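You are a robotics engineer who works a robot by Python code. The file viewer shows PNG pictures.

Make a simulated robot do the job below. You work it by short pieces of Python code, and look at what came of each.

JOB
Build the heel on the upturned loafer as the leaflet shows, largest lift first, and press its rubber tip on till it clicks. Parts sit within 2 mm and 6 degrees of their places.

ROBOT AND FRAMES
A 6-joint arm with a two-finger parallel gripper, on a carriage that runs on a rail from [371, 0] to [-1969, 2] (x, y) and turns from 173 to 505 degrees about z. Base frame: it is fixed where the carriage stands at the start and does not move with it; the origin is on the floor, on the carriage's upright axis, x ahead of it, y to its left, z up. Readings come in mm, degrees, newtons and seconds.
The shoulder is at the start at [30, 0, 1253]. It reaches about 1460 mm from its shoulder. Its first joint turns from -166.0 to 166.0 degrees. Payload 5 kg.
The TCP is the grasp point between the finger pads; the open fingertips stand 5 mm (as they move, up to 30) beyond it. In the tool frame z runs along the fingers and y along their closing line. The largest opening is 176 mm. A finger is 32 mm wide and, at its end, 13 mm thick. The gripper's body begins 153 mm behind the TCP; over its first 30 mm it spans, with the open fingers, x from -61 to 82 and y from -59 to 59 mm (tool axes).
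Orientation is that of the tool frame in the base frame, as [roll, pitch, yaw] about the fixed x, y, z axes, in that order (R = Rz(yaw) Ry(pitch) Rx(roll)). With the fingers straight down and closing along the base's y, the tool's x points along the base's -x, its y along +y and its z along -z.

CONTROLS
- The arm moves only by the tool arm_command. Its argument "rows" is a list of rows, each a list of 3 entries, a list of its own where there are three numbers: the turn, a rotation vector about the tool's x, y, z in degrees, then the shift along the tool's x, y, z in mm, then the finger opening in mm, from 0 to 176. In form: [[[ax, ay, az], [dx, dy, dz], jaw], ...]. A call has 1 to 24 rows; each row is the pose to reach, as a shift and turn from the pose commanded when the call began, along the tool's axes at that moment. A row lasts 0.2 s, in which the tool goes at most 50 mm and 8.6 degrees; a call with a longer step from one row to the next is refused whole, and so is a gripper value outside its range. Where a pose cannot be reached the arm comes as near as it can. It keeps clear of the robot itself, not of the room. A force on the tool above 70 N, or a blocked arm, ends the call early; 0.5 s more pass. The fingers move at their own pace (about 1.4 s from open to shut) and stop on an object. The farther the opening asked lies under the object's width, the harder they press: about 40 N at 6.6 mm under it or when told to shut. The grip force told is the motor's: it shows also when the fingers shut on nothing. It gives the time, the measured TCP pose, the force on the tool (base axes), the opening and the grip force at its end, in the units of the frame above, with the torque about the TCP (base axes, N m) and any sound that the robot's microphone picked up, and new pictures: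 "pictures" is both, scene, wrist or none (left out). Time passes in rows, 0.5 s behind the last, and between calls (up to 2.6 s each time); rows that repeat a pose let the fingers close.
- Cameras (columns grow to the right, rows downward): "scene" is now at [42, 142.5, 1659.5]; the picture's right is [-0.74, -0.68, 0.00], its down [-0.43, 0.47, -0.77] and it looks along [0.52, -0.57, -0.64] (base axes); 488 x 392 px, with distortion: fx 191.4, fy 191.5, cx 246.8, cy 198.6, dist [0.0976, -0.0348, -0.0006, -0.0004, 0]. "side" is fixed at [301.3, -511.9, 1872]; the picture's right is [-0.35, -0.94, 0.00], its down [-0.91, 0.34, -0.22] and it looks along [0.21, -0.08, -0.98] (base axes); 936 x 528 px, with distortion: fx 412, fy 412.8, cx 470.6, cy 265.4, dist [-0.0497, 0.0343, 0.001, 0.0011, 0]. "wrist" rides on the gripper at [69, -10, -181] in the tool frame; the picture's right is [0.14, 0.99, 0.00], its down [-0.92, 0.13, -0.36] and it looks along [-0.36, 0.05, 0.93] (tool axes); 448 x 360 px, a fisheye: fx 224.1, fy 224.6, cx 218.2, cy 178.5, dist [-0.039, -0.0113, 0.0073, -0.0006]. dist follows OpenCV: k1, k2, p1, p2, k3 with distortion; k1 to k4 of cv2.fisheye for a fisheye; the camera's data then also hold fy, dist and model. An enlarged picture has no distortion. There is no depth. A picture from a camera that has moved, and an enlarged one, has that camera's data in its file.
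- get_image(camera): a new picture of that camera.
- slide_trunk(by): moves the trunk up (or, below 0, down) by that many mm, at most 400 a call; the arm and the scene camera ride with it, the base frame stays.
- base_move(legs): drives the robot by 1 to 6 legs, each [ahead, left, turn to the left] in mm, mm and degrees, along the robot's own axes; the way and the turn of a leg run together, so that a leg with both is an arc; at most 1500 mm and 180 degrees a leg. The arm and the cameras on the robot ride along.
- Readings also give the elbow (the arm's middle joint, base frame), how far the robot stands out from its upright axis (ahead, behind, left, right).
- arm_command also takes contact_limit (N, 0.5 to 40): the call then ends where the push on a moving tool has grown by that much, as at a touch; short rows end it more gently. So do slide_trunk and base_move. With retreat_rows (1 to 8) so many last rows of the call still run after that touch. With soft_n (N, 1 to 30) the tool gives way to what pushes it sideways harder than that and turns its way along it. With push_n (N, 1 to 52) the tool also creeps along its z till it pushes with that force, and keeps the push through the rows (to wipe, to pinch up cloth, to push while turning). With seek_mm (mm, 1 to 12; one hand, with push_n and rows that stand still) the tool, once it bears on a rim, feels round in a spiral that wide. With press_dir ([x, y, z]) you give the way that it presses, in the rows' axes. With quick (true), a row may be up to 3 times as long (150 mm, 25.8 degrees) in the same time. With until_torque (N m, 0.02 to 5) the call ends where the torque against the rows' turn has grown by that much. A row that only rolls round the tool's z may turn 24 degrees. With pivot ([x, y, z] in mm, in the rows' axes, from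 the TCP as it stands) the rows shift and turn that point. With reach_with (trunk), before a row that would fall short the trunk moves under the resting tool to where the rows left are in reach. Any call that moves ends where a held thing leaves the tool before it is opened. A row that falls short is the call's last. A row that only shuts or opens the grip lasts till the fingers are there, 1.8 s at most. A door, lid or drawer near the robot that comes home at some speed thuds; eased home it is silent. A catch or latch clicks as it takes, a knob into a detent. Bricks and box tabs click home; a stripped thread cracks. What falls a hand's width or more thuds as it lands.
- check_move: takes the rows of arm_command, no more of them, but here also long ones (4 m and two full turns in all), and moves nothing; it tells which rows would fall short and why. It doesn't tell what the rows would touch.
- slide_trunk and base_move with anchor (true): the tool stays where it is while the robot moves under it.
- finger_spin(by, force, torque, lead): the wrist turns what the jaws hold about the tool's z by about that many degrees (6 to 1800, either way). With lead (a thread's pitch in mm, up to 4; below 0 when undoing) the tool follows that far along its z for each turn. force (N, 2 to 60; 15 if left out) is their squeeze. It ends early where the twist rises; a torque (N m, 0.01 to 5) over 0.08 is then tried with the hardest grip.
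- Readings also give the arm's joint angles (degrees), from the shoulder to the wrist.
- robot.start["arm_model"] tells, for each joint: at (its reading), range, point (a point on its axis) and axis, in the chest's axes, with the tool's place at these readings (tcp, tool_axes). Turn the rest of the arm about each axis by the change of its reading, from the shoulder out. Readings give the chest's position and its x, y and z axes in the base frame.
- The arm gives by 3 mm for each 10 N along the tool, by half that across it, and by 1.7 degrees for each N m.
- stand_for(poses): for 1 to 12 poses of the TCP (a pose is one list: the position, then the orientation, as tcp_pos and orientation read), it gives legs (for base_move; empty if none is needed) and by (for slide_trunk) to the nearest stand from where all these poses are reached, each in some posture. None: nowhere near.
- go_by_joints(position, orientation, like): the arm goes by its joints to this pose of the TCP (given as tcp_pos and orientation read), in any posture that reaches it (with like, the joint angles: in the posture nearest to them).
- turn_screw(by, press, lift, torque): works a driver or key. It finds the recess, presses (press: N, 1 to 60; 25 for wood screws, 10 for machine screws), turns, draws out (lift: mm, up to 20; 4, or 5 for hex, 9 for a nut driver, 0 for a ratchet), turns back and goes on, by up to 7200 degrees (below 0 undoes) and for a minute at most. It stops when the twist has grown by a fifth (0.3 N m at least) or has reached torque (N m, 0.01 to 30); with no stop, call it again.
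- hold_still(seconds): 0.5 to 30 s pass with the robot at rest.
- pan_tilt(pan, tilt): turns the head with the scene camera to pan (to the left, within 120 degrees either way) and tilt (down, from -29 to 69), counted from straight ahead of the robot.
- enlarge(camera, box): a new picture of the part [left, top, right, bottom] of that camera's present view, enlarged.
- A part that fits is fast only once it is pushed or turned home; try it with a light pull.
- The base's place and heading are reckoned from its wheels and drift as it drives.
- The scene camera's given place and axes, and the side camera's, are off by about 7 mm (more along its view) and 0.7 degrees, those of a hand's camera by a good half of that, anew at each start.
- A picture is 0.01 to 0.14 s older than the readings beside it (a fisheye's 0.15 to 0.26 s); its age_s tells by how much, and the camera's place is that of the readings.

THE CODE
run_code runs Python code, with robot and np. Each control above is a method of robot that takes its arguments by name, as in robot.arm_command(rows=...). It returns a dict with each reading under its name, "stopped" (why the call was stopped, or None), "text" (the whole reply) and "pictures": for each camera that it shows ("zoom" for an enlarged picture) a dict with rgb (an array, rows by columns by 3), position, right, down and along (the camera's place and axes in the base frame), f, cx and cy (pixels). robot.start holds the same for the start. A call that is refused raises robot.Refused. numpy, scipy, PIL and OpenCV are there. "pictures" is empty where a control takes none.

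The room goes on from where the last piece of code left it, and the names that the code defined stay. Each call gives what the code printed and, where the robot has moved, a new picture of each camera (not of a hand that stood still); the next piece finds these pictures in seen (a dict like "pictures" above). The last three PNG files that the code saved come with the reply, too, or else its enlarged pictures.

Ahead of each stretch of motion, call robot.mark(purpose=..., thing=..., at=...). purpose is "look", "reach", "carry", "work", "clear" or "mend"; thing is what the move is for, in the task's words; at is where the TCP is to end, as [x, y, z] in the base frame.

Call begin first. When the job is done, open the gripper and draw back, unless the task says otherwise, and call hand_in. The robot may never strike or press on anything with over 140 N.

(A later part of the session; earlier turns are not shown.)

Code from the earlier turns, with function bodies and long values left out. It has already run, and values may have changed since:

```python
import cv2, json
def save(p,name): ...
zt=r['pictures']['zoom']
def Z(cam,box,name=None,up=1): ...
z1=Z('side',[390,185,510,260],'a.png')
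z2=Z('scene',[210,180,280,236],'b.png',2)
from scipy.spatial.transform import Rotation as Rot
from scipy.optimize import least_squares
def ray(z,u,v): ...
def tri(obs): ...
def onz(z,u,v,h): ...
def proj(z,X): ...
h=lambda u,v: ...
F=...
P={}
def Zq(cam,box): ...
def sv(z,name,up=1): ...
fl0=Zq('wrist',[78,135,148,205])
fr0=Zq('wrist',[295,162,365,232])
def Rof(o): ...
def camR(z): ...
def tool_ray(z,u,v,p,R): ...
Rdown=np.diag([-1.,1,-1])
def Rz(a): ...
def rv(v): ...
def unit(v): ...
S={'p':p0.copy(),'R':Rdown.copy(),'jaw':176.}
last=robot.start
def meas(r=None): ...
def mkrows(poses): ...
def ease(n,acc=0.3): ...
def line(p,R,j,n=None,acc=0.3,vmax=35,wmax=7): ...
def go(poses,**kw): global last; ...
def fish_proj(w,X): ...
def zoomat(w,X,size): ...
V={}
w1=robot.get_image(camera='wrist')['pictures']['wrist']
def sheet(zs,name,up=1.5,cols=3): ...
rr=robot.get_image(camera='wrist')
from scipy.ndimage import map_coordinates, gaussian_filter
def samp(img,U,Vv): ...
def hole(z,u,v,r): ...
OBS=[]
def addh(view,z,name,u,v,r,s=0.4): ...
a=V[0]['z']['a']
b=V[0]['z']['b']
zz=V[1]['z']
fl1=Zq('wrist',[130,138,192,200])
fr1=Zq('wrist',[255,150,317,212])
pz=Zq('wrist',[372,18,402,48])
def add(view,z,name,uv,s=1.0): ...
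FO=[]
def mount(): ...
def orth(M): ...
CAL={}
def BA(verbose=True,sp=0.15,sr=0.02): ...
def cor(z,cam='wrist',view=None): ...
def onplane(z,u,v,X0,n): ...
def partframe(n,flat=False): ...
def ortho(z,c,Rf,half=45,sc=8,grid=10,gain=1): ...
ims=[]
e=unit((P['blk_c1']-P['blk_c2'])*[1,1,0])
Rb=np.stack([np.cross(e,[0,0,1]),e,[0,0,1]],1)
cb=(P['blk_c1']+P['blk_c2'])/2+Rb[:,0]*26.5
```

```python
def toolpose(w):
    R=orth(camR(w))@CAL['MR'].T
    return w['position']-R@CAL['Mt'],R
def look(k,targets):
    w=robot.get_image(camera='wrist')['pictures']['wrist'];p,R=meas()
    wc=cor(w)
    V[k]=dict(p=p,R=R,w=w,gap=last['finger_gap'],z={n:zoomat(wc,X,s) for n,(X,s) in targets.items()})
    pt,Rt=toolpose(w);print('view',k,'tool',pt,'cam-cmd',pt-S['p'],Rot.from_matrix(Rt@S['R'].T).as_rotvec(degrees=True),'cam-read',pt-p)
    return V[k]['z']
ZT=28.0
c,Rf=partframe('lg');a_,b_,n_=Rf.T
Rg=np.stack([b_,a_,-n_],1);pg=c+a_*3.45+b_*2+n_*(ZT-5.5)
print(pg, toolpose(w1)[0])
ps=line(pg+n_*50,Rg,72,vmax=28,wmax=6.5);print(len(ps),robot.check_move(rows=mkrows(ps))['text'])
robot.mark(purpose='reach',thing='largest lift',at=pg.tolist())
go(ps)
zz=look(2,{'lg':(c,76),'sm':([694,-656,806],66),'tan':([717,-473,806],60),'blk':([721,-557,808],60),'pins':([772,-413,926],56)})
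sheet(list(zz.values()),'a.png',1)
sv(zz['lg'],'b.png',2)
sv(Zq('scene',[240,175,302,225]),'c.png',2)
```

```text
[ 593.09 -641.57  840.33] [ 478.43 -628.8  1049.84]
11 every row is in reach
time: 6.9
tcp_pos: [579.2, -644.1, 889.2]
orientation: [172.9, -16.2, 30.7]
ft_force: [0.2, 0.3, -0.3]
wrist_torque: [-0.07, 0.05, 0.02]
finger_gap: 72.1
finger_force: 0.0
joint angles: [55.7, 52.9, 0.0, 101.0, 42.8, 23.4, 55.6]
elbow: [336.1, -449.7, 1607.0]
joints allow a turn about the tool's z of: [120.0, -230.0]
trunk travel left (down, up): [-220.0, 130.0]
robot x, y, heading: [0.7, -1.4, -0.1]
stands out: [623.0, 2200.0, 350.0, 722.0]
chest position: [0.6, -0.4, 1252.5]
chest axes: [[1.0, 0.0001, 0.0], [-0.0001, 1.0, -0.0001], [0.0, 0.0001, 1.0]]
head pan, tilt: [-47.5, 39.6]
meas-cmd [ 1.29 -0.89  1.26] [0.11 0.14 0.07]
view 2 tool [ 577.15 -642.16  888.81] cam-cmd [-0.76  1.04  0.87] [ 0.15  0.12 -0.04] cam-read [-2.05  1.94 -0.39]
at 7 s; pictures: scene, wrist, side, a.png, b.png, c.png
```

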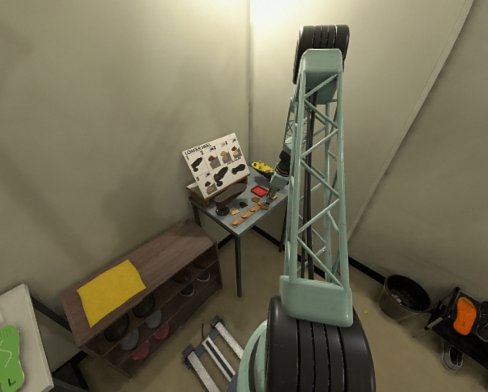

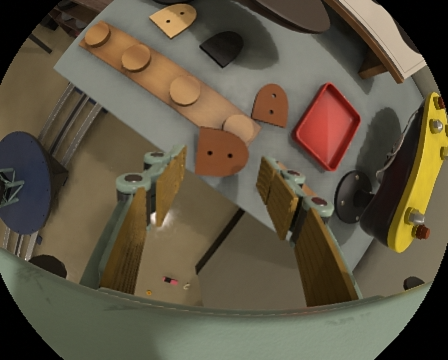

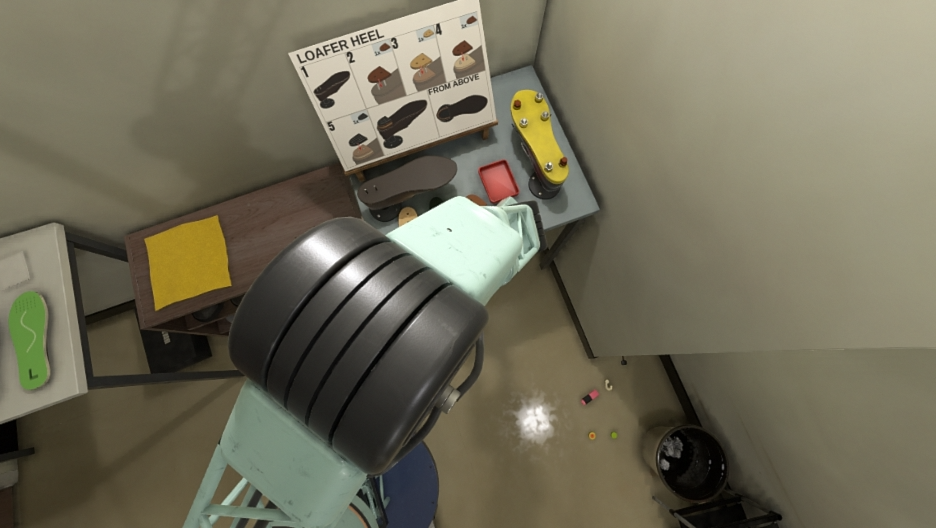

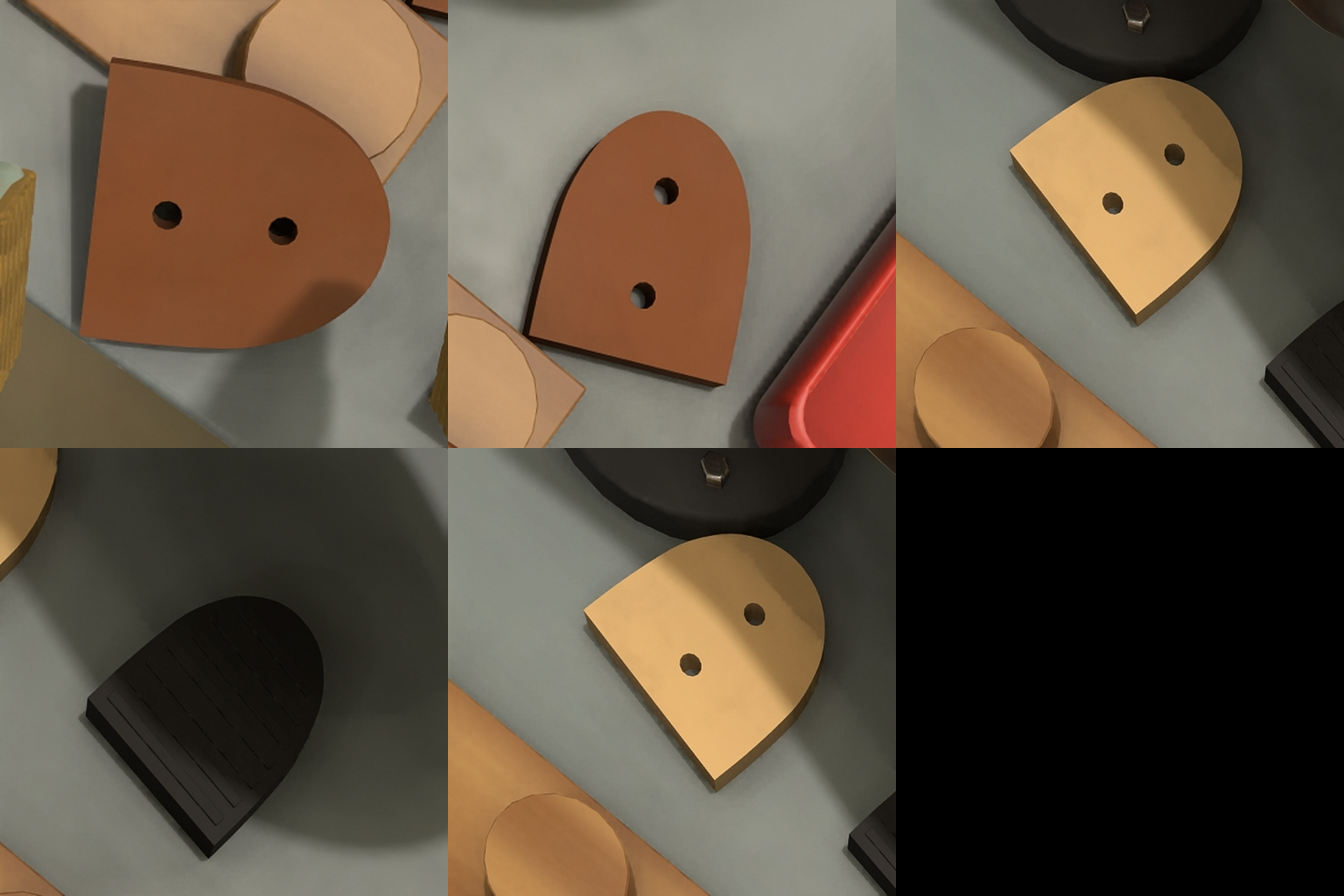

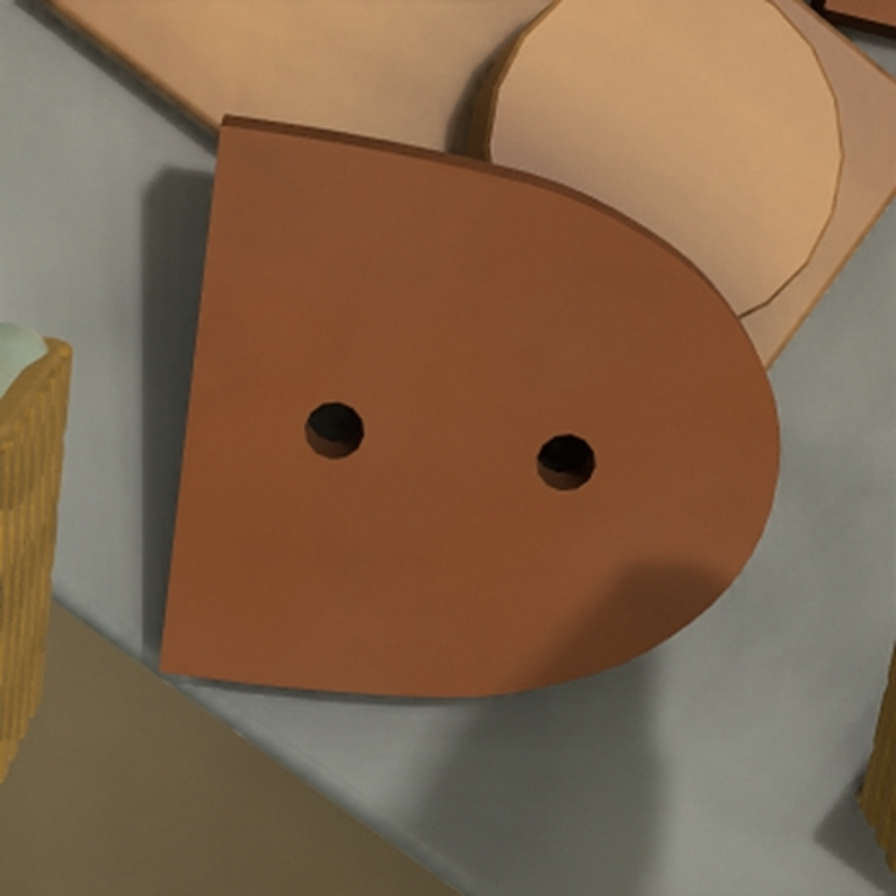

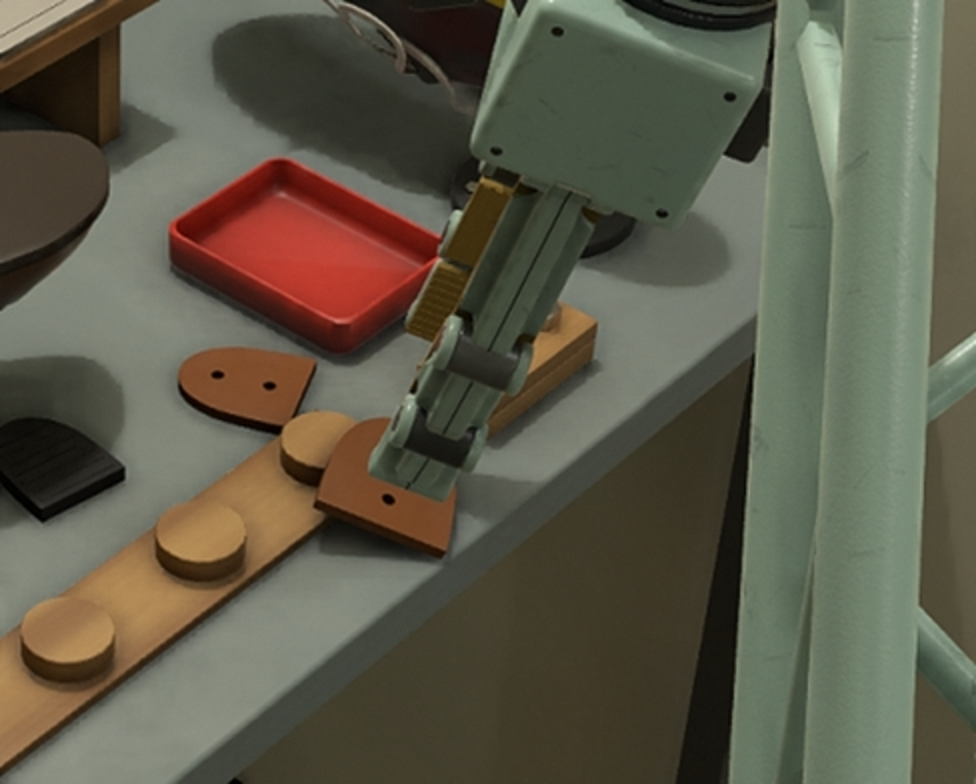

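```python
def autoholes(k,n,zk=None):
    z=V[k]['z'][zk or n];zc=cor(z)
    for hname in(n+'_h1',n+'_h2'):
        u,v=proj(zc,P[hname]);r_=3*z['f']/((P[hname]-zc['position'])@zc['along'])
        print('pred',round(u,1),round(v,1),end=' ');addh(k,z,hname,u,v,r_)
for n in('lg','sm','tan'):autoholes(2,n)
for k,n,uv in [('lg','lg_c1',h(222,126)),('lg','lg_c2',h(161,668)),('sm','sm_c1',(82,333)),('sm','sm_c2',(278,384)),('tan','tan_c1',(114,152)),('tan','tan_c2',(241,315)),('blk','blk_c1',(88,250)),('blk','blk_c2',(211,396))]: add(2,zz[k],n,uv,1.0)
P['tan_b2']=P['tan_c2']-[0,0,5];P['blk_b2']=P['blk_c2']-[0,0,7]
add(2,zz['tan'],'tan_b2',(240.5,325));add(2,zz['blk'],'blk_b2',(209,411));add(1,V[1]['z']['tan'],'tan_b2',h(235,616));add(1,V[1]['z']['blk'],'blk_b2',h(276,561))
BA(sp=0.7,sr=0.1)
for k,v in V.items():
    pt,Rt=toolpose(v['w']);print(k,'fit offset',camR(v['w'])@CAL['dv'][k][:3],camR(v['w'])@CAL['dv'][k][3:],'read offset',v['p']-pt,Rot.from_matrix(v['R']@Rt.T).as_rotvec(degrees=True))
BA(sp=0.1,sr=0.01)
fl2=Zq('wrist',[140,138,202,200]); fr2=Zq('wrist',[250,150,312,212])
sheet([fl2,fr2],'a.png',2)
```

```text
pred 281.0 237.4 2 lg_h1 282.5 230.8 [27.65 29.07]
pred 165.0 222.1 2 lg_h2 166.7 214.9 [28.04 29.21]
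pred 215.3 194.4 2 sm_h1 217.7 190.6 [24.72 26.99]
pred 192.8 299.2 2 sm_h2 194.6 295.1 [24.65 26.58]
pred 272.4 158.4 2 tan_h1 278.1 154.2 [19.28 22.72]
pred 210.6 207.5 2 tan_h2 216.3 202.8 [19.46 22.87]
wrist [-4.58  1.03  3.27  0.05  0.15 -0.07] [0.41 0.77 1.83 0.1  0.1  0.07]
side [-3.6  -4.04 -0.49 -0.02 -0.37  0.08] [3.37 3.91 2.71 0.21 0.18 0.11]
scene [-1.1   6.94  2.75  0.46  0.06 -0.38] [4.69 4.54 3.53 0.2  0.21 0.14]
0 [-0.27  0.06 -0.15 -0.03 -0.01 -0.  ]
1 [ 0.24 -0.13  0.09  0.05 -0.01  0.21]
2 [-0.29  0.18 -0.04 -0.03  0.02 -0.12]
blk_b2 [ 694.5  -575.76  797.54] [1.77 0.84 3.88]
blk_c1 [ 700.84 -531.54  806.87] [1.13 0.85 2.46]
blk_c2 [ 693.16 -575.26  807.74] [1.21 0.81 2.69]
lg_c1 [ 609.08 -601.24  822.51] [0.87 0.72 2.48]
lg_c2 [ 561.8  -629.3   805.33] [0.79 0.72 2.44]
lg_h1 [ 603.66 -649.15  818.68] [0.82 0.71 2.23]
lg_h2 [ 592.24 -628.25  816.02] [0.8  0.7  2.23]
p1b [ 776.56 -401.14  914.06] [1.5  1.09 2.39]
p1t [ 776.2  -401.23  937.39] [1.48 1.09 2.31]
p2b [ 776.09 -425.07  914.38] [1.49 1.06 2.41]
p2t [ 776.04 -425.13  937.44] [1.48 1.05 2.34]
sm_c1 [ 661.52 -645.25  805.84] [1.12 0.83 2.79]
sm_c2 [ 681.54 -689.66  806.18] [1.29 1.01 2.95]
sm_h1 [ 706.67 -651.21  805.95] [1.05 0.8  2.3 ]
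sm_h2 [ 684.91 -661.22  805.88] [1.   0.79 2.29]
tan_b2 [ 687.82 -492.12  798.83] [1.34 1.06 2.98]
tan_c1 [ 700.03 -440.44  804.55] [1.13 0.97 2.38]
tan_c2 [ 688.15 -492.54  803.71] [1.1  0.89 2.43]
tan_h1 [ 731.66 -475.46  805.26] [1.12 0.89 2.3 ]
tan_h2 [ 708.29 -469.94  805.27] [1.07 0.88 2.29]
{84: (np.float64(26.56), np.float64(1.95)), 175.8: (np.float64(2.95), np.float64(1.82))} 15.710486370079515 0.1213988755387257
rms 0.40704727157219234
finger res [-0.05  0.65 -0.07  0.3   0.01 -0.31 -0.37 -0.41  0.44  0.41 -0.33 -1.07  0.28 -0.72  0.06  1.12]
0 fit offset [ 0.04 -0.27  0.16] [-0.01 -0.03 -0.  ] read offset [ 0.39 -1.05 -0.44] [-0.03  0.04  0.05]
1 fit offset [ 0.24  0.08 -0.13] [ 0.05 -0.07 -0.2 ] read offset [-0.31 -0.16  1.2 ] [-0.03 -0.04 -0.12]
2 fit offset [-0.31  0.14  0.01] [-0.03  0.04  0.11] read offset [ 1.64 -1.53  0.31] [-0.02  0.02  0.07]
wrist [-4.35  2.42  0.83  0.05  0.09 -0.05] [0.21 0.4  0.85 0.03 0.04 0.06]
side [-3.08 -4.32 -3.15 -0.03 -0.37  0.13] [3.34 3.64 1.73 0.19 0.17 0.07]
scene [-2.82  5.87  0.37  0.5   0.17 -0.45] [4.58 4.28 2.68 0.19 0.2  0.12]
0 [-0.01  0.01 -0.01 -0.   -0.   -0.  ]
1 [ 0.01  0.03 -0.01  0.   -0.    0.02]
2 [-0.04 -0.    0.02 -0.    0.   -0.02]
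blk_b2 [ 694.57 -576.09  798.5 ] [1.55 0.39 3.34]
blk_c1 [ 700.35 -531.93  809.2 ] [0.72 0.39 1.44]
blk_c2 [ 692.6  -575.7   810.12] [0.83 0.35 1.76]
lg_c1 [ 608.33 -601.62  825.49] [0.44 0.28 1.52]
lg_c2 [ 561.08 -629.58  808.53] [0.33 0.29 1.48]
lg_h1 [ 602.83 -649.4   821.88] [0.33 0.22 1.09]
lg_h2 [ 591.46 -628.54  819.15] [0.32 0.22 1.08]
p1b [ 776.2  -401.45  916.23] [1.08 0.66 1.41]
p1t [ 775.85 -401.52  939.57] [1.08 0.67 1.32]
p2b [ 775.71 -425.4   916.61] [1.09 0.64 1.45]
p2t [ 775.67 -425.44  939.68] [1.09 0.65 1.35]
sm_c1 [ 660.55 -645.53  809.14] [0.76 0.41 1.96]
sm_c2 [ 680.29 -689.7   809.9 ] [0.97 0.69 2.24]
sm_h1 [ 705.75 -651.54  808.95] [0.57 0.29 1.2 ]
sm_h2 [ 683.95 -661.51  808.99] [0.51 0.28 1.18]
tan_b2 [ 687.49 -492.34  800.81] [1.02 0.73 2.22]
tan_c1 [ 699.5  -440.8   807.06] [0.69 0.52 1.27]
tan_c2 [ 687.61 -492.91  806.14] [0.69 0.46 1.39]
tan_h1 [ 731.19 -475.87  807.8 ] [0.63 0.38 1.1 ]
tan_h2 [ 707.82 -470.34  807.83] [0.58 0.37 1.09]
{84: (np.float64(22.54), np.float64(1.15)), 175.8: (np.float64(-0.51), np.float64(0.93))} 15.627739055070812 -0.1771659617246645
rms 0.7745392105949516
out 1 tan_h1 [4.16 1.45]
out 1 tan_h2 [4.28 0.81]
finger res [-0.26  0.36 -0.19 -0.13  0.31 -0.76 -0.   -0.9   0.69  0.57 -0.   -0.82  0.21 -0.78  0.05  1.2 ]
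at 7 s; pictures: a.png
```

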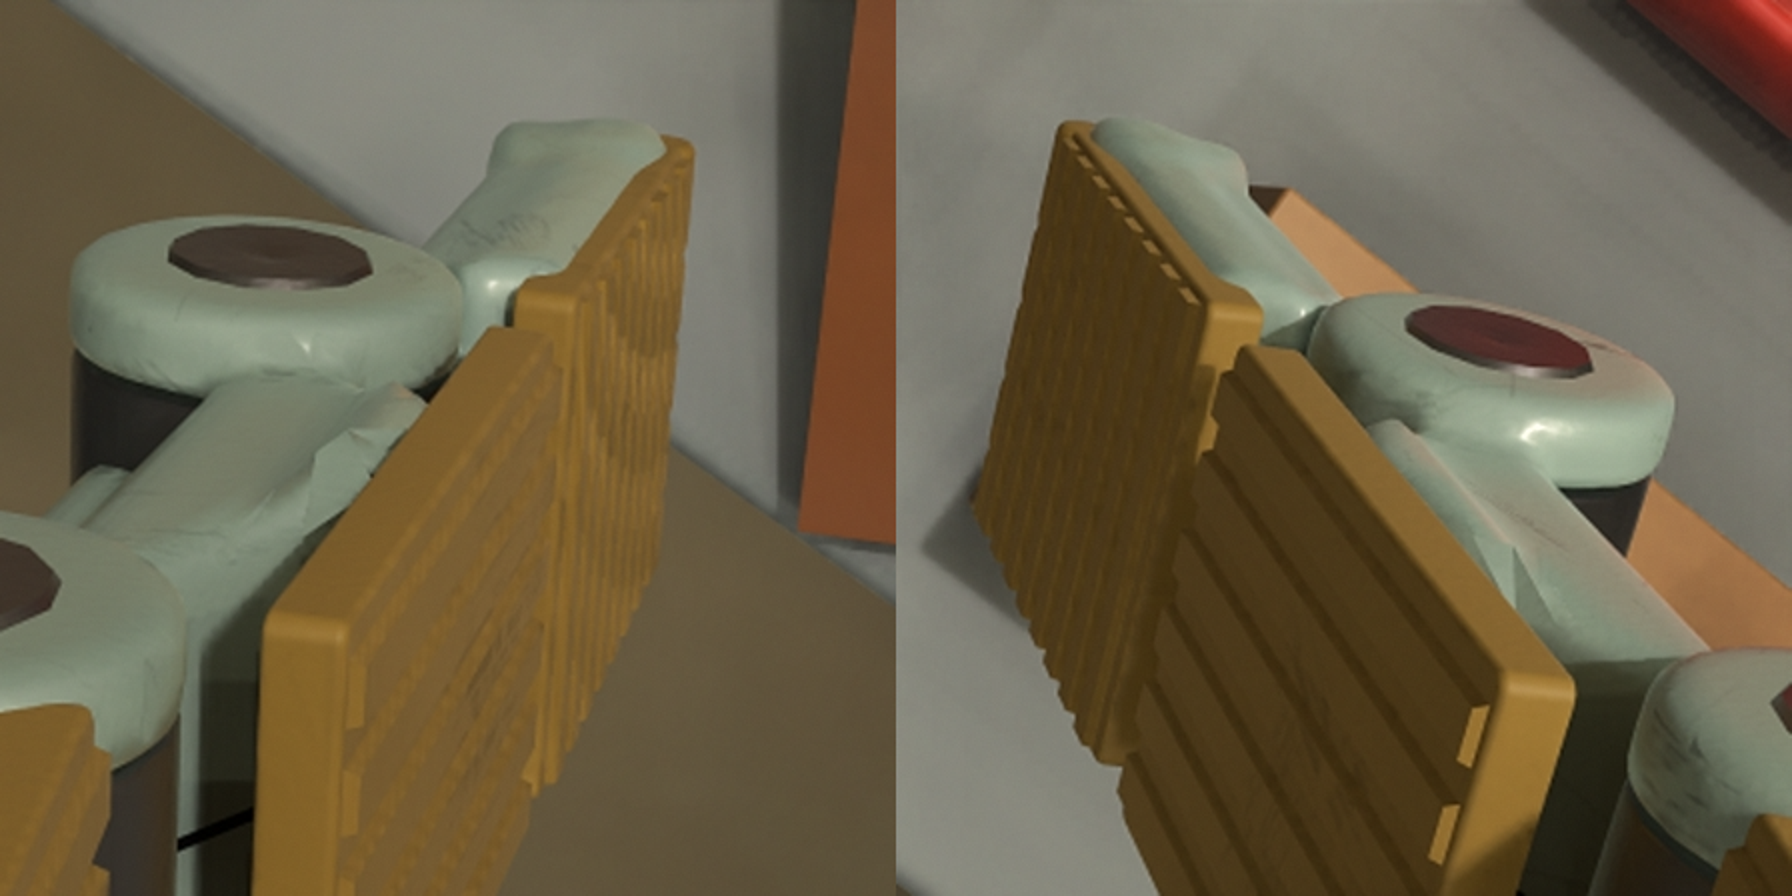

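```python
for z,g,s,pts in [(fl2,72.1,-1,[(694,147),(656,568)]),(fr2,72.1,1,[(163,126),(76,510)])]:
    for xs,uv in zip((1,-1),pts): FO.append((z,g,s,xs,*h(*uv)))
def BA(verbose=True,sp=0.5,sr=0.1,sf=1e-5,only=None):
    names=sorted({o[2] for o in OBS});views=sorted({o[0] for o in OBS if not isinstance(o[0],str)});gaps=sorted({f[1] for f in FO})
    Mt,MR=(CAL['Mt'],CAL['MR']) if CAL.get('fixM') else mount()
    x0=np.r_[np.zeros(18),np.zeros(6*len(views)),np.concatenate([P[n] for n in names]),[15.]*len(gaps),0,0,16,0]
    cR={id(o[1]):orth(camR(o[1])) for o in OBS}
    def unpack(x):
        d={'wrist':x[:6],'side':x[6:12],'scene':x[12:18]};i=18
        dv={v:x[i+6*k:i+6*k+6] for k,v in enumerate(views)};i+=6*len(views)
        pts={n:x[i+3*k:i+3*k+3] for k,n in enumerate(names)};i+=3*len(names)
        zt={g:x[i+k] for k,g in enumerate(gaps)}
        return d,dv,pts,zt,x[-2],x[-1],x[-4:-2]
    def res(x):
        d,dv,pts,zt,a,e,kf=unpack(x);out=[]
        def nz(c,wr=True):
            m=c[:2]/c[2]
            if wr:
                r=np.linalg.norm(m);th=np.arctan(r);m=m*np.tan(th*(1+kf[0]+kf[1]*th*th))/r
            return m
        T={k:(d[k][:3],rv(d[k][3:])) for k in ('side','scene')}
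        for v in views: q=d['wrist']+dv[v];T[v]=(q[:3],rv(q[3:]))
        for v,z,n,u,vv,s in OBS:
            m=nz(T[v][1].T@(cR[id(z)].T@(pts[n]-z['position'])-T[v][0]),not isinstance(v,str))
            out+=[(z['cx']+z['f']*m[0]-u)/s,(z['cy']+z['f']*m[1]-vv)/s]
        Rw=rv(d['wrist'][3:])
        for z,g,s,xs,u,vv in FO:
            m=nz(Rw.T@(MR.T@(np.array([xs*a,s*(g/2+e),zt[g]])-Mt)-d['wrist'][:3]))
            out+=[(z['cx']+z['f']*m[0]-u)/1.5,(z['cy']+z['f']*m[1]-vv)/1.5]
        out+=list(d['wrist']/[4,4,5,.4,.4,.4])+list(d['side']/[7,7,12,.7,.7,.7])+list(d['scene']/[7,7,12,.7,.7,.7])
        for v in views: out+=list(dv[v]/([sp]*3+[sr]*3))
        out+=[(a-16)/1,e/1.,(zt[175.8]-4.5)/1.5]+list(kf/sf)
        for n in['tan_h2','tan_c1','tan_c2','sm_h1','sm_h2','sm_c1','sm_c2']:out.append((pts[n][2]-pts['tan_h1'][2])/0.15)
        out.append((pts['blk_c1'][2]-pts['blk_c2'][2])/.1)
        for n,m in[('tan_b2','tan_c2'),('blk_b2','blk_c2'),('p1b','p1t'),('p2b','p2t')]:out+=list((pts[n]-pts[m])[:2]/.1)
        for n,m in[('tan_b2','blk_b2'),('p1b','p2b'),('p1t','p2t')]:out.append((pts[n]-pts[m])[2]/.1)
        return np.array(out)
    s=least_squares(res,x0,loss='soft_l1',f_scale=2,x_scale='jac')
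    d,dv,pts,zt,a,e,kf=unpack(s.x);sd=unpack(np.sqrt(np.diag(np.linalg.inv(s.jac.T@s.jac))))
    P.update({k:v.copy() for k,v in pts.items()});CAL.update(d=d,dv=dv,Mt=Mt,MR=MR,zt=zt)
    print('cost',s.cost,'kf%',kf*100,sd[6]*100)
    if verbose:
        print('wrist',d['wrist'],sd[0]['wrist'])
        for k in dv: print(k,camR(V[k]['w'])@dv[k][:3],camR(V[k]['w'])@dv[k][3:])
        for n in names:
            if only is None or n.startswith(only):print(n,pts[n],sd[2][n])
        print({g:(float(round(zt[g],2)),float(round(sd[3][g],2))) for g in zt},a,e)
        rs=s.fun[:2*len(OBS)].reshape(-1,2);print('rms',np.sqrt((rs**2).mean()))
        for o,q in zip(OBS,rs):
            if np.abs(q).max()>2:print('out',o[0],o[2],q)
def truetool(k):
    # tool pose of view k in the fitted frame
    w=V[k]['w'];q=CAL['dv'].get(k,np.zeros(6));Rc=orth(camR(w));R=Rc@rv(q[3:])@CAL['MR'].T
    return w['position']+Rc@q[:3]-R@CAL['Mt'],R
for sf in(0.01,1e-5):
    BA(sf=sf)
    c,Rf=partframe('lg');pt,Rt=truetool(2)
    print('lift in tool',Rt.T@(c-pt),'below tips',(Rt.T@(c-pt))[2]-CAL['zt'][72.1],Rot.from_matrix(Rt.T@np.stack([Rf[:,1],Rf[:,0],-Rf[:,2]],1)).as_rotvec(degrees=True),np.linalg.norm(P['lg_h1']-P['lg_h2']))
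```

```text
cost 28.41558301667675 kf% [-0.15  0.01] [0.41 0.19]
wrist [-4.62  0.84  4.27  0.06  0.16 -0.02] [0.38 0.65 1.75 0.11 0.09 0.07]
0 [-0.02 -0.19  0.12] [ 0.02 -0.02 -0.03]
1 [ 0.23  0.07 -0.25] [ 0.06 -0.08 -0.2 ]
2 [-0.21  0.11  0.15] [-0.01  0.05  0.13]
blk_b2 [ 693.78 -575.6   799.4 ] [1.02 0.74 1.92]
blk_c1 [ 701.05 -531.58  806.8 ] [1.09 0.83 1.95]
blk_c2 [ 693.78 -575.54  806.81] [1.03 0.74 1.94]
lg_c1 [ 609.43 -601.22  821.73] [0.77 0.63 2.11]
lg_c2 [ 562.1  -629.28  804.48] [0.68 0.62 2.09]
lg_h1 [ 604.01 -649.21  817.71] [0.71 0.61 1.81]
lg_h2 [ 592.58 -628.26  815.1 ] [0.69 0.6  1.81]
p1b [ 776.56 -401.22  914.24] [1.51 1.17 2.  ]
p1t [ 776.55 -401.22  937.18] [1.51 1.17 1.98]
p2b [ 776.34 -425.11  914.24] [1.48 1.09 2.  ]
p2t [ 776.34 -425.11  937.18] [1.48 1.09 1.98]
sm_c1 [ 662.05 -645.36  804.74] [0.88 0.69 1.86]
sm_c2 [ 682.24 -689.97  804.74] [0.96 0.74 1.86]
sm_h1 [ 707.35 -651.37  804.77] [1.02 0.7  1.85]
sm_h2 [ 685.5  -661.38  804.76] [0.94 0.69 1.85]
tan_b2 [ 687.85 -492.61  799.41] [1.02 0.9  1.92]
tan_c1 [ 700.22 -440.59  804.72] [1.11 1.09 1.86]
tan_c2 [ 687.86 -492.65  804.69] [1.02 0.9  1.86]
tan_h1 [ 732.18 -475.38  804.74] [1.18 0.99 1.85]
tan_h2 [ 708.78 -469.85  804.76] [1.1  0.98 1.85]
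{72.1: (28.17, 1.58), 84: (27.06, 1.56), 175.8: (3.52, 1.43)} 15.667354119289755 0.038811399992142975
rms 0.49663467981605863
lift in tool [-1.03 -1.81 75.7 ] below tips 47.5297287810215 [-0.2   1.21  0.29] 24.006990380776895
cost 28.490349719441014 kf% [-0. -0.] [0. 0.]
wrist [-4.61  0.82  3.91  0.04  0.16 -0.02] [0.37 0.64 1.46 0.09 0.09 0.07]
0 [-0.02 -0.19  0.14] [ 0.02 -0.04 -0.03]
1 [ 0.23  0.09 -0.24] [ 0.07 -0.08 -0.2 ]
2 [-0.22  0.08  0.12] [-0.01  0.06  0.13]
blk_b2 [ 693.59 -575.69  799.48] [0.88 0.69 1.9 ]
blk_c1 [ 700.84 -531.72  806.9 ] [0.93 0.73 1.92]
blk_c2 [ 693.6  -575.63  806.91] [0.89 0.69 1.92]
lg_c1 [ 609.34 -601.27  821.83] [0.73 0.61 2.09]
lg_c2 [ 562.04 -629.3   804.64] [0.66 0.62 2.04]
lg_h1 [ 603.93 -649.22  817.81] [0.68 0.61 1.79]
lg_h2 [ 592.5  -628.29  815.2 ] [0.66 0.59 1.79]
p1b [ 776.23 -401.49  914.19] [1.19 0.93 1.84]
p1t [ 776.23 -401.49  937.12] [1.19 0.93 1.79]
p2b [ 776.03 -425.35  914.19] [1.17 0.9  1.84]
p2t [ 776.03 -425.35  937.12] [1.17 0.9  1.79]
sm_c1 [ 661.91 -645.38  804.81] [0.79 0.68 1.83]
sm_c2 [ 682.08 -689.96  804.81] [0.84 0.74 1.83]
sm_h1 [ 707.16 -651.39  804.84] [0.87 0.7  1.83]
sm_h2 [ 685.34 -661.39  804.83] [0.82 0.69 1.83]
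tan_b2 [ 687.66 -492.79  799.49] [0.88 0.75 1.89]
tan_c1 [ 699.99 -440.86  804.78] [0.94 0.82 1.83]
tan_c2 [ 687.67 -492.83  804.76] [0.88 0.74 1.83]
tan_h1 [ 731.92 -475.61  804.81] [0.96 0.78 1.82]
tan_h2 [ 708.55 -470.08  804.83] [0.92 0.76 1.83]
{72.1: (28.07, 1.57), 84: (26.97, 1.55), 175.8: (3.45, 1.42)} 15.665729750782456 0.02866238092950139
rms 0.4965143378250313
lift in tool [-1.04 -1.81 75.55] below tips 47.48241535125433 [-0.15  1.17  0.29] 23.9884963844835
at 7 s; pictures: none, as the robot has not moved
```

```python
CAL['fixM']=True
c,Rf=partframe('lg');a_,b_,n_=Rf.T
S['p'],S['R']=truetool(2)
ZT=28.6
Rg=np.stack([b_,a_,-n_],1);pg=c+a_*3.45+b_*1+n_*(ZT-6.5)
robot.mark(purpose='reach',thing='largest lift',at=pg.tolist())
go(line(pg,Rg,72,n=10),contact_limit=6)
zz=look(3,{'lg':(c,100)})
autoholes(3,'lg')
sv(zz['lg'],'a.png',2)
sv(Zq('scene',[240,175,302,225]),'c.png',2)
BA(only='lg');pt,Rt=truetool(3);c,Rf=partframe('lg');print(Rt.T@(c-pt),CAL['zt'])
```

```text
time: 9.6
tcp_pos: [594.5, -643.6, 837.3]
orientation: [172.8, -17.3, 30.7]
ft_force: [-0.9, -0.3, 0.8]
wrist_torque: [0.01, 0.03, 0.0]
finger_gap: 72.1
finger_force: 0.2
joint angles: [55.2, 57.4, 0.0, 98.9, 49.2, 22.3, 49.5]
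elbow: [355.2, -468.7, 1566.2]
joints allow a turn about the tool's z of: [120.0, -220.0]
trunk travel left (down, up): [-220.0, 130.0]
robot x, y, heading: [0.7, -1.4, -0.1]
stands out: [639.0, 2200.0, 350.0, 725.0]
chest position: [0.5, -0.4, 1252.5]
chest axes: [[1.0, 0.0, 0.0], [0.0, 1.0, -0.0001], [0.0, 0.0001, 1.0]]
head pan, tilt: [-47.5, 39.6]
meas-cmd [ 0.87 -1.36 -0.84] [-0.06  0.05  0.1 ]
view 3 tool [ 593.62 -643.74  837.48] cam-cmd [-0.01 -1.5  -0.66] [0.09 0.07 0.18] cam-read [-0.88 -0.14  0.18]
pred 278.0 234.0 3 lg_h1 279.6 236.8 [25.1  26.97]
pred 169.6 219.8 3 lg_h2 172.0 223.0 [25.58 27.02]
cost 29.664477745809307 kf% [-0. -0.] [0. 0.]
wrist [-4.54  0.68  4.08  0.03  0.14 -0.01] [0.37 0.62 1.42 0.09 0.09 0.07]
0 [-0.05 -0.23  0.12] [ 0.01 -0.01 -0.04]
1 [ 0.23  0.01 -0.28] [ 0.05 -0.08 -0.2 ]
2 [-0.27 -0.11  0.04] [-0.04  0.07  0.12]
3 [0.09 0.3  0.15] [ 0.04 -0.02 -0.01]
lg_c1 [ 609.3  -601.6   821.43] [0.66 0.49 2.04]
lg_c2 [ 561.97 -629.64  804.28] [0.58 0.5  1.99]
lg_h1 [ 603.88 -649.55  817.4 ] [0.59 0.48 1.73]
lg_h2 [ 592.46 -628.66  814.79] [0.57 0.47 1.72]
{72.1: (28.3, 1.51), 84: (27.19, 1.5), 175.8: (3.67, 1.37)} 15.668972221957793 0.034723390492725194
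rms 0.49995211803361417
[-0.76 -4.08 21.98] {72.1: np.float64(28.296226631644874), 84: np.float64(27.194728263319487), 175.8: np.float64(3.6658337029429693)}
at 10 s; pictures: scene, wrist, side, a.png, c.png
```

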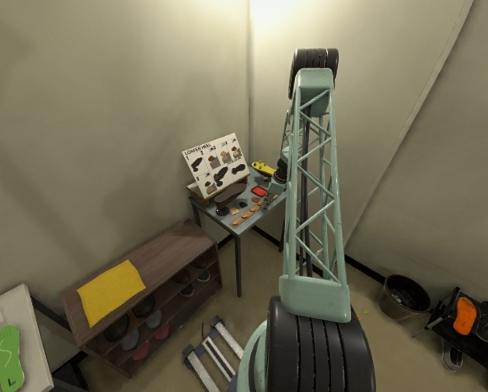

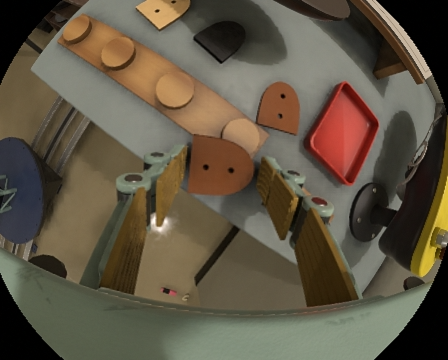

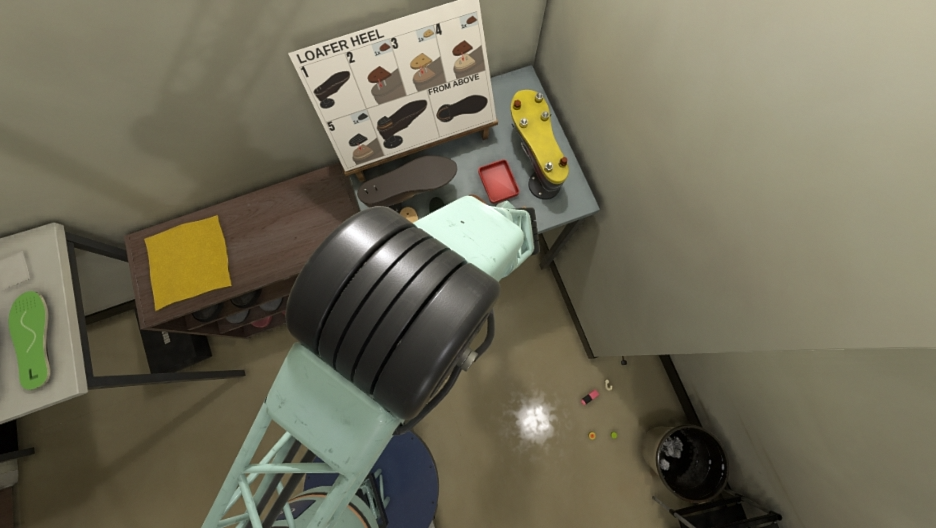

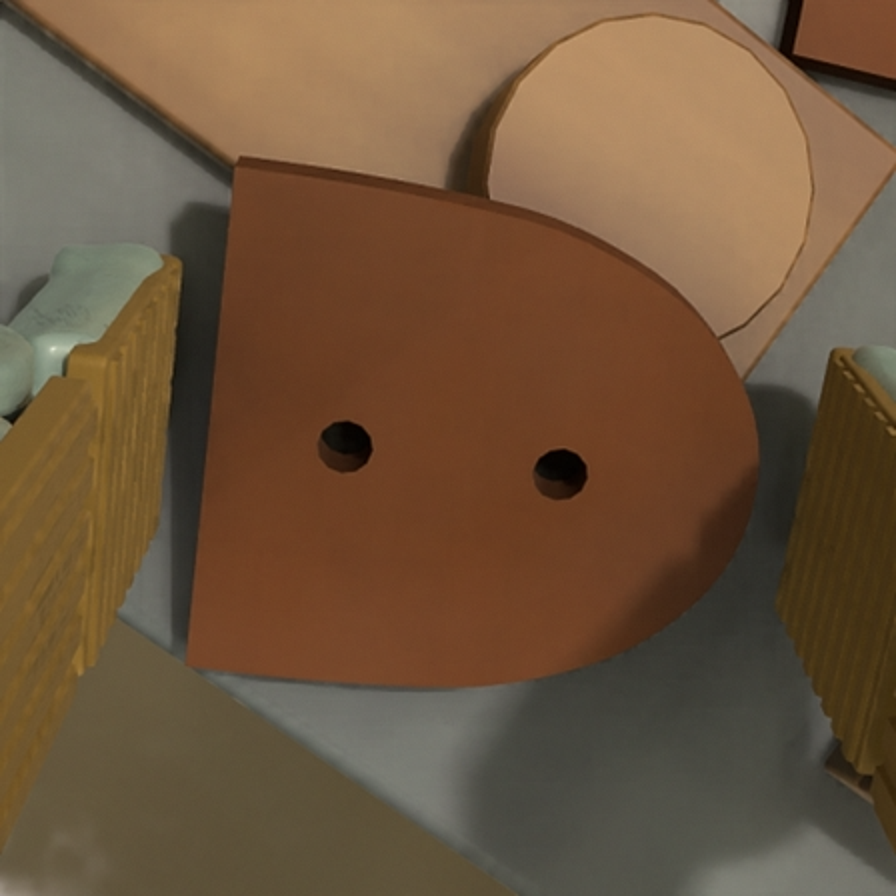

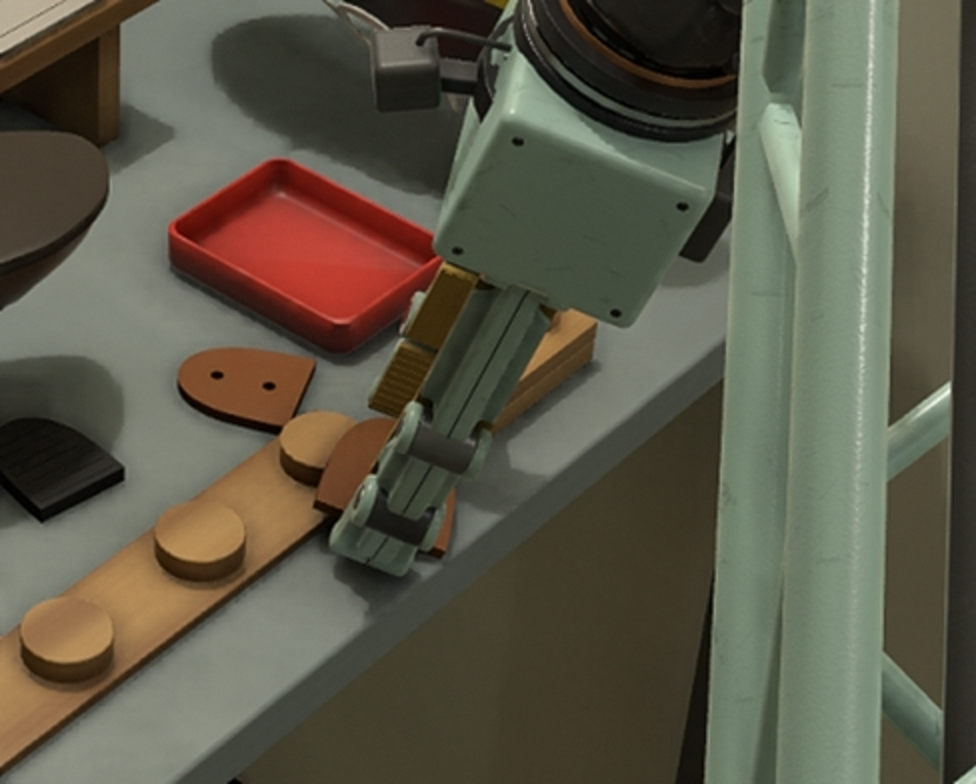

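```python
def hold(j,n=1): return [(S['p'].copy(),S['R'].copy(),j)]*n
go(hold(55,2))
zz=look(4,{'lg':(c,100)})
sv(zz['lg'],'a.png',2)
def toolcam(z):
    # corrected camera in the tool frame
    q=CAL['d']['wrist'];R2=CAL['MR']@rv(q[3:]);o=dict(z)
    o.update(position=CAL['Mt']+CAL['MR']@q[:3],right=R2[:,0],down=R2[:,1],along=R2[:,2]);return o
def held(z,guess,zplane=None):
    zc=toolcam(z);uv=[]
    for X in guess:
        u,v=proj(zc,X);r_=3*z['f']/((X-zc['position'])@zc['along']);u,v,ax=hole(z,u,v,r_);uv.append((u,v));print('hole',round(u,2),round(v,2),np.array(ax))
    H=[onz(zc,*q,22) for q in uv];dd=np.linalg.norm(H[0]-H[1])
    zz_=zc['position'][2]+(22-zc['position'][2])*24/dd
    H=np.array([onz(zc,*q,zplane or zz_) for q in uv]);e=H[0]-H[1]
    print('z by spacing',round(zz_,2),'centre',H.mean(0),'angle',round(np.degrees(np.arctan2(e[1],e[0])),2))
    return H
Hh=held(zz['lg'],np.array([[-.8,8.5,22],[-.8,-15.5,22]]))
```

```text
time: 10.8
tcp_pos: [594.2, -643.4, 837.2]
orientation: [172.5, -17.5, 30.8]
ft_force: [-0.7, -0.4, 0.0]
mean force: [-0.22, 0.3, 1.55]
wrist_torque: [0.04, 0.02, 0.02]
finger_gap: 61.0
finger_force: 22.8
joint angles: [55.2, 57.3, 0.0, 99.2, 50.3, 22.0, 48.3]
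elbow: [353.3, -469.9, 1566.3]
joints allow a turn about the tool's z of: [120.0, -220.0]
trunk travel left (down, up): [-220.0, 130.0]
robot x, y, heading: [0.7, -1.4, -0.1]
stands out: [636.0, 2200.0, 350.0, 724.0]
chest position: [0.5, -0.5, 1252.4]
chest axes: [[1.0, 0.0, 0.0], [0.0, 1.0, 0.0], [0.0, 0.0, 1.0]]
head pan, tilt: [-47.5, 39.6]
meas-cmd [ 0.57 -1.16 -0.94] [-0.2  -0.27  0.11]
view 4 tool [ 594.23 -643.87  838.06] cam-cmd [ 0.6  -1.63 -0.08] [-0.16 -0.18  0.19] cam-read [ 0.03 -0.47  0.86]
hole 284.53 237.13 [25.37 27.31]
hole 175.83 222.75 [25.85 27.36]
z by spacing 21.16 centre [-1.09 -3.52 21.16] angle 90.06
at 11 s; pictures: scene, wrist, side, a.png
```

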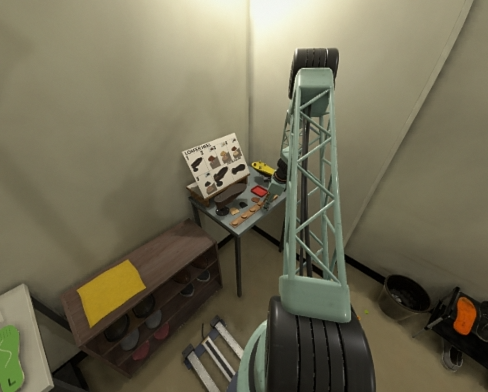

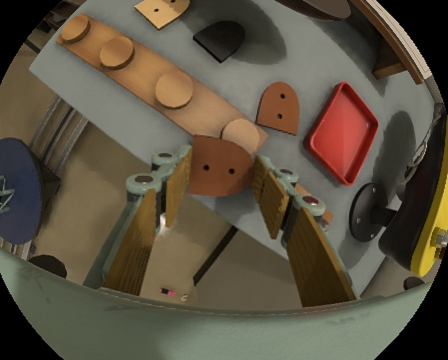

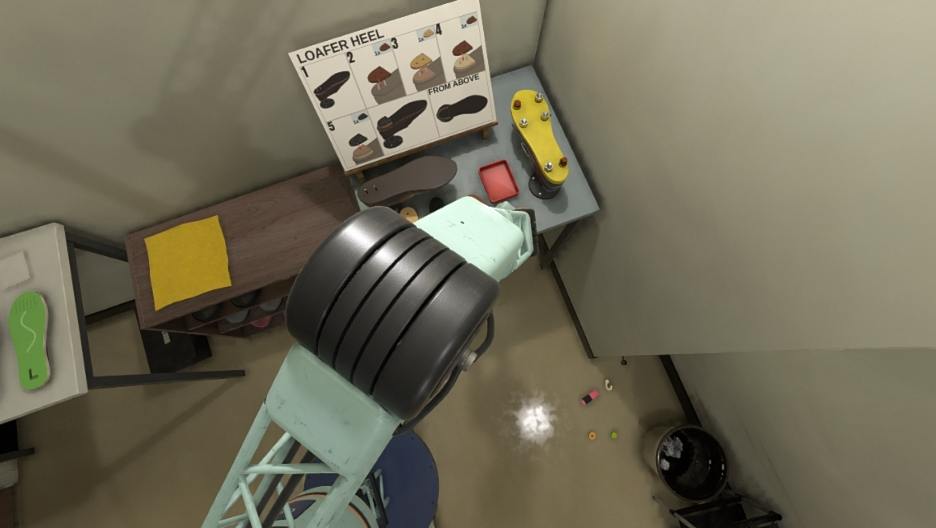

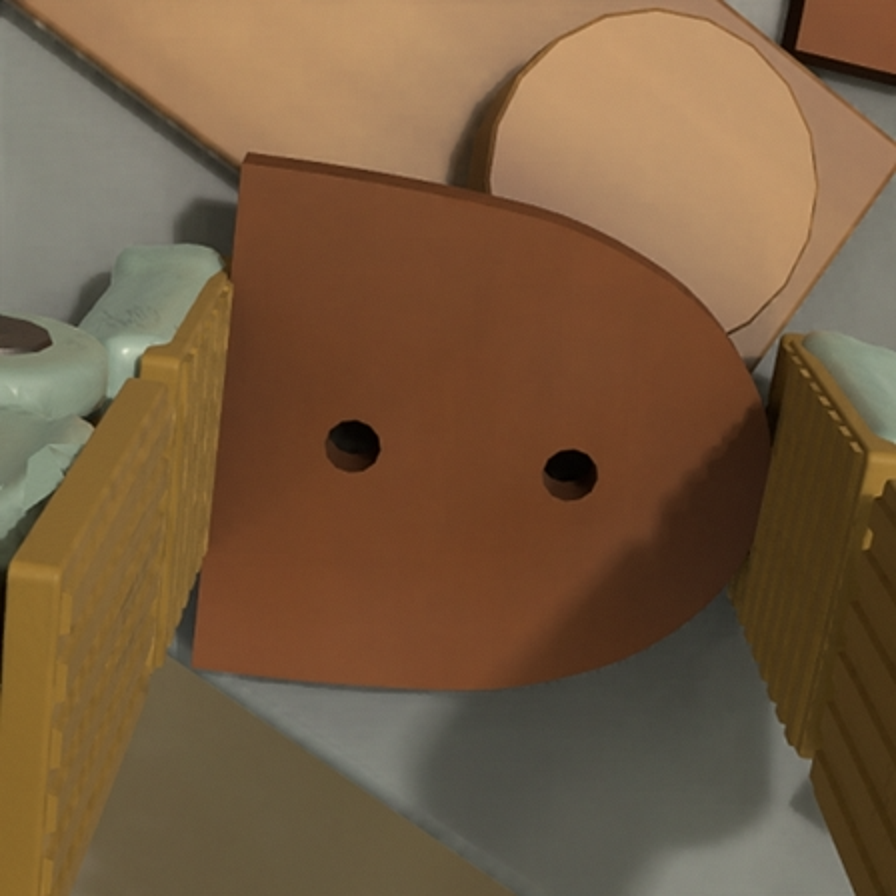

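```python
def bez(ctrl,R1,j,n,acc=0.25,r0=2,r1=0,racc=0.15,jaws=None):
    ctrl=np.array([S['p']]+[np.asarray(q,float) for q in ctrl]);t=np.linspace(0,1,400)
    from math import comb
    m=len(ctrl)-1;C=sum(comb(m,i)*(t**i*(1-t)**(m-i))[:,None]*ctrl[i] for i in range(m+1))
    L=np.r_[0,np.cumsum(np.linalg.norm(np.diff(C,axis=0),axis=1))]
    s=ease(n,acc)*L[-1];pts=np.stack([np.interp(s,L,C[:,k]) for k in range(3)],1)
    dv=Rot.from_matrix(R1@S['R'].T).as_rotvec(degrees=True)
    sr=np.r_[np.zeros(r0),ease(n-r0-r1,racc),np.ones(r1)]
    print('len',round(L[-1]),'max step',np.diff(np.r_[0,s]).max().round(1),(np.diff(np.r_[0,sr]).max()*np.linalg.norm(dv)).round(1))
    return [(pts[i],rv(dv*sr[i])@S['R'],j if jaws is None else jaws[i]) for i in range(n)]
pin=(P['p1t']+P['p2t'])/2
pe=np.array([pin[0]-60,pin[1]+3.5,pin[2]+15+26.5])
ps=bez([S['p']+n_*130,pe+[-70,-60,20],pe],Rdown,55,24)
print(np.array([q[0] for q in ps]));ck=robot.check_move(rows=mkrows(ps))['text'];print(ck)
if ck.startswith('every'):
    robot.mark(purpose='carry',thing='largest lift',at=[775,-410,941])
    go(ps)
    pt,Rt=meas()
    zz=look(5,{'lg':(pt+Rt@[-1,-3.5,21],100),'holes':(pt+Rt@[-1,-3.5,21],60),'pins':(pin-[0,0,10],56),'tan':([720,-473,805],60),'blk':([723,-557,807],60),'sm':([696,-656,805],56)})
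    sheet(list(zz.values()),'a.png',1);sv(zz['pins'],'b.png',2)
    Hh=held(zz['holes'],Hh)
    sv(Zq('scene',[195,175,257,225]),'c.png',2)
```

```text
len 349 max step 17.7 7.7
[[ 592.9  -642.32  840.34]
 [ 590.89 -642.33  846.82]
 [ 588.11 -641.61  857.21]
 [ 585.38 -639.17  870.78]
 [ 583.67 -634.09  886.24]
 [ 583.74 -626.06  901.85]
 [ 585.72 -615.72  916.08]
 [ 589.35 -603.7   928.57]
 [ 594.31 -590.56  939.37]
 [ 600.32 -576.68  948.62]
 [ 607.17 -562.36  956.49]
 [ 614.73 -547.77  963.15]
 [ 622.87 -533.05  968.73]
 [ 631.53 -518.28  973.34]
 [ 640.66 -503.55  977.04]
 [ 650.25 -488.91  979.88]
 [ 660.29 -474.44  981.89]
 [ 670.79 -460.2   983.05]
 [ 681.68 -446.41  983.32]
 [ 692.3  -433.96  982.72]
 [ 701.84 -423.7   981.45]
 [ 709.46 -416.21  979.93]
 [ 714.39 -411.72  978.7 ]
 [ 716.1  -410.24  978.22]]
every row is in reach
time: 15.9
tcp_pos: [716.5, -410.6, 976.6]
orientation: [-179.8, 0.2, 179.8]
ft_force: [0.0, -0.1, -0.4]
wrist_torque: [0.0, 0.03, 0.02]
finger_gap: 61.0
finger_force: 23.8
joint angles: [30.9, 45.7, 0.0, 100.0, -0.1, 34.0, -30.7]
elbow: [457.9, -255.1, 1673.0]
joints allow a turn about the tool's z of: [200.0, -140.0]
trunk travel left (down, up): [-220.0, 130.0]
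robot x, y, heading: [0.7, -1.4, -0.1]
stands out: [787.0, 2200.0, 350.0, 479.0]
chest position: [0.6, -0.6, 1252.4]
chest axes: [[1.0, -0.0001, -0.0001], [0.0001, 1.0, 0.0001], [0.0001, -0.0001, 1.0]]
head pan, tilt: [-47.5, 39.6]
meas-cmd [ 0.4  -0.36 -1.62] [-0.2 -0.2 -0.2]
view 5 tool [ 717.67 -410.34  977.22] cam-cmd [ 1.57 -0.1  -1.  ] [-0.28 -0.22 -0.15] cam-read [1.17 0.26 0.62]
hole 315.08 248.31 [43.68 46.99]
hole 129.95 223.75 [44.7  47.03]
z by spacing 22.23 centre [-1.42 -3.56 22.23] angle 90.08
at 16 s; pictures: scene, wrist, side, a.png, b.png, c.png
```

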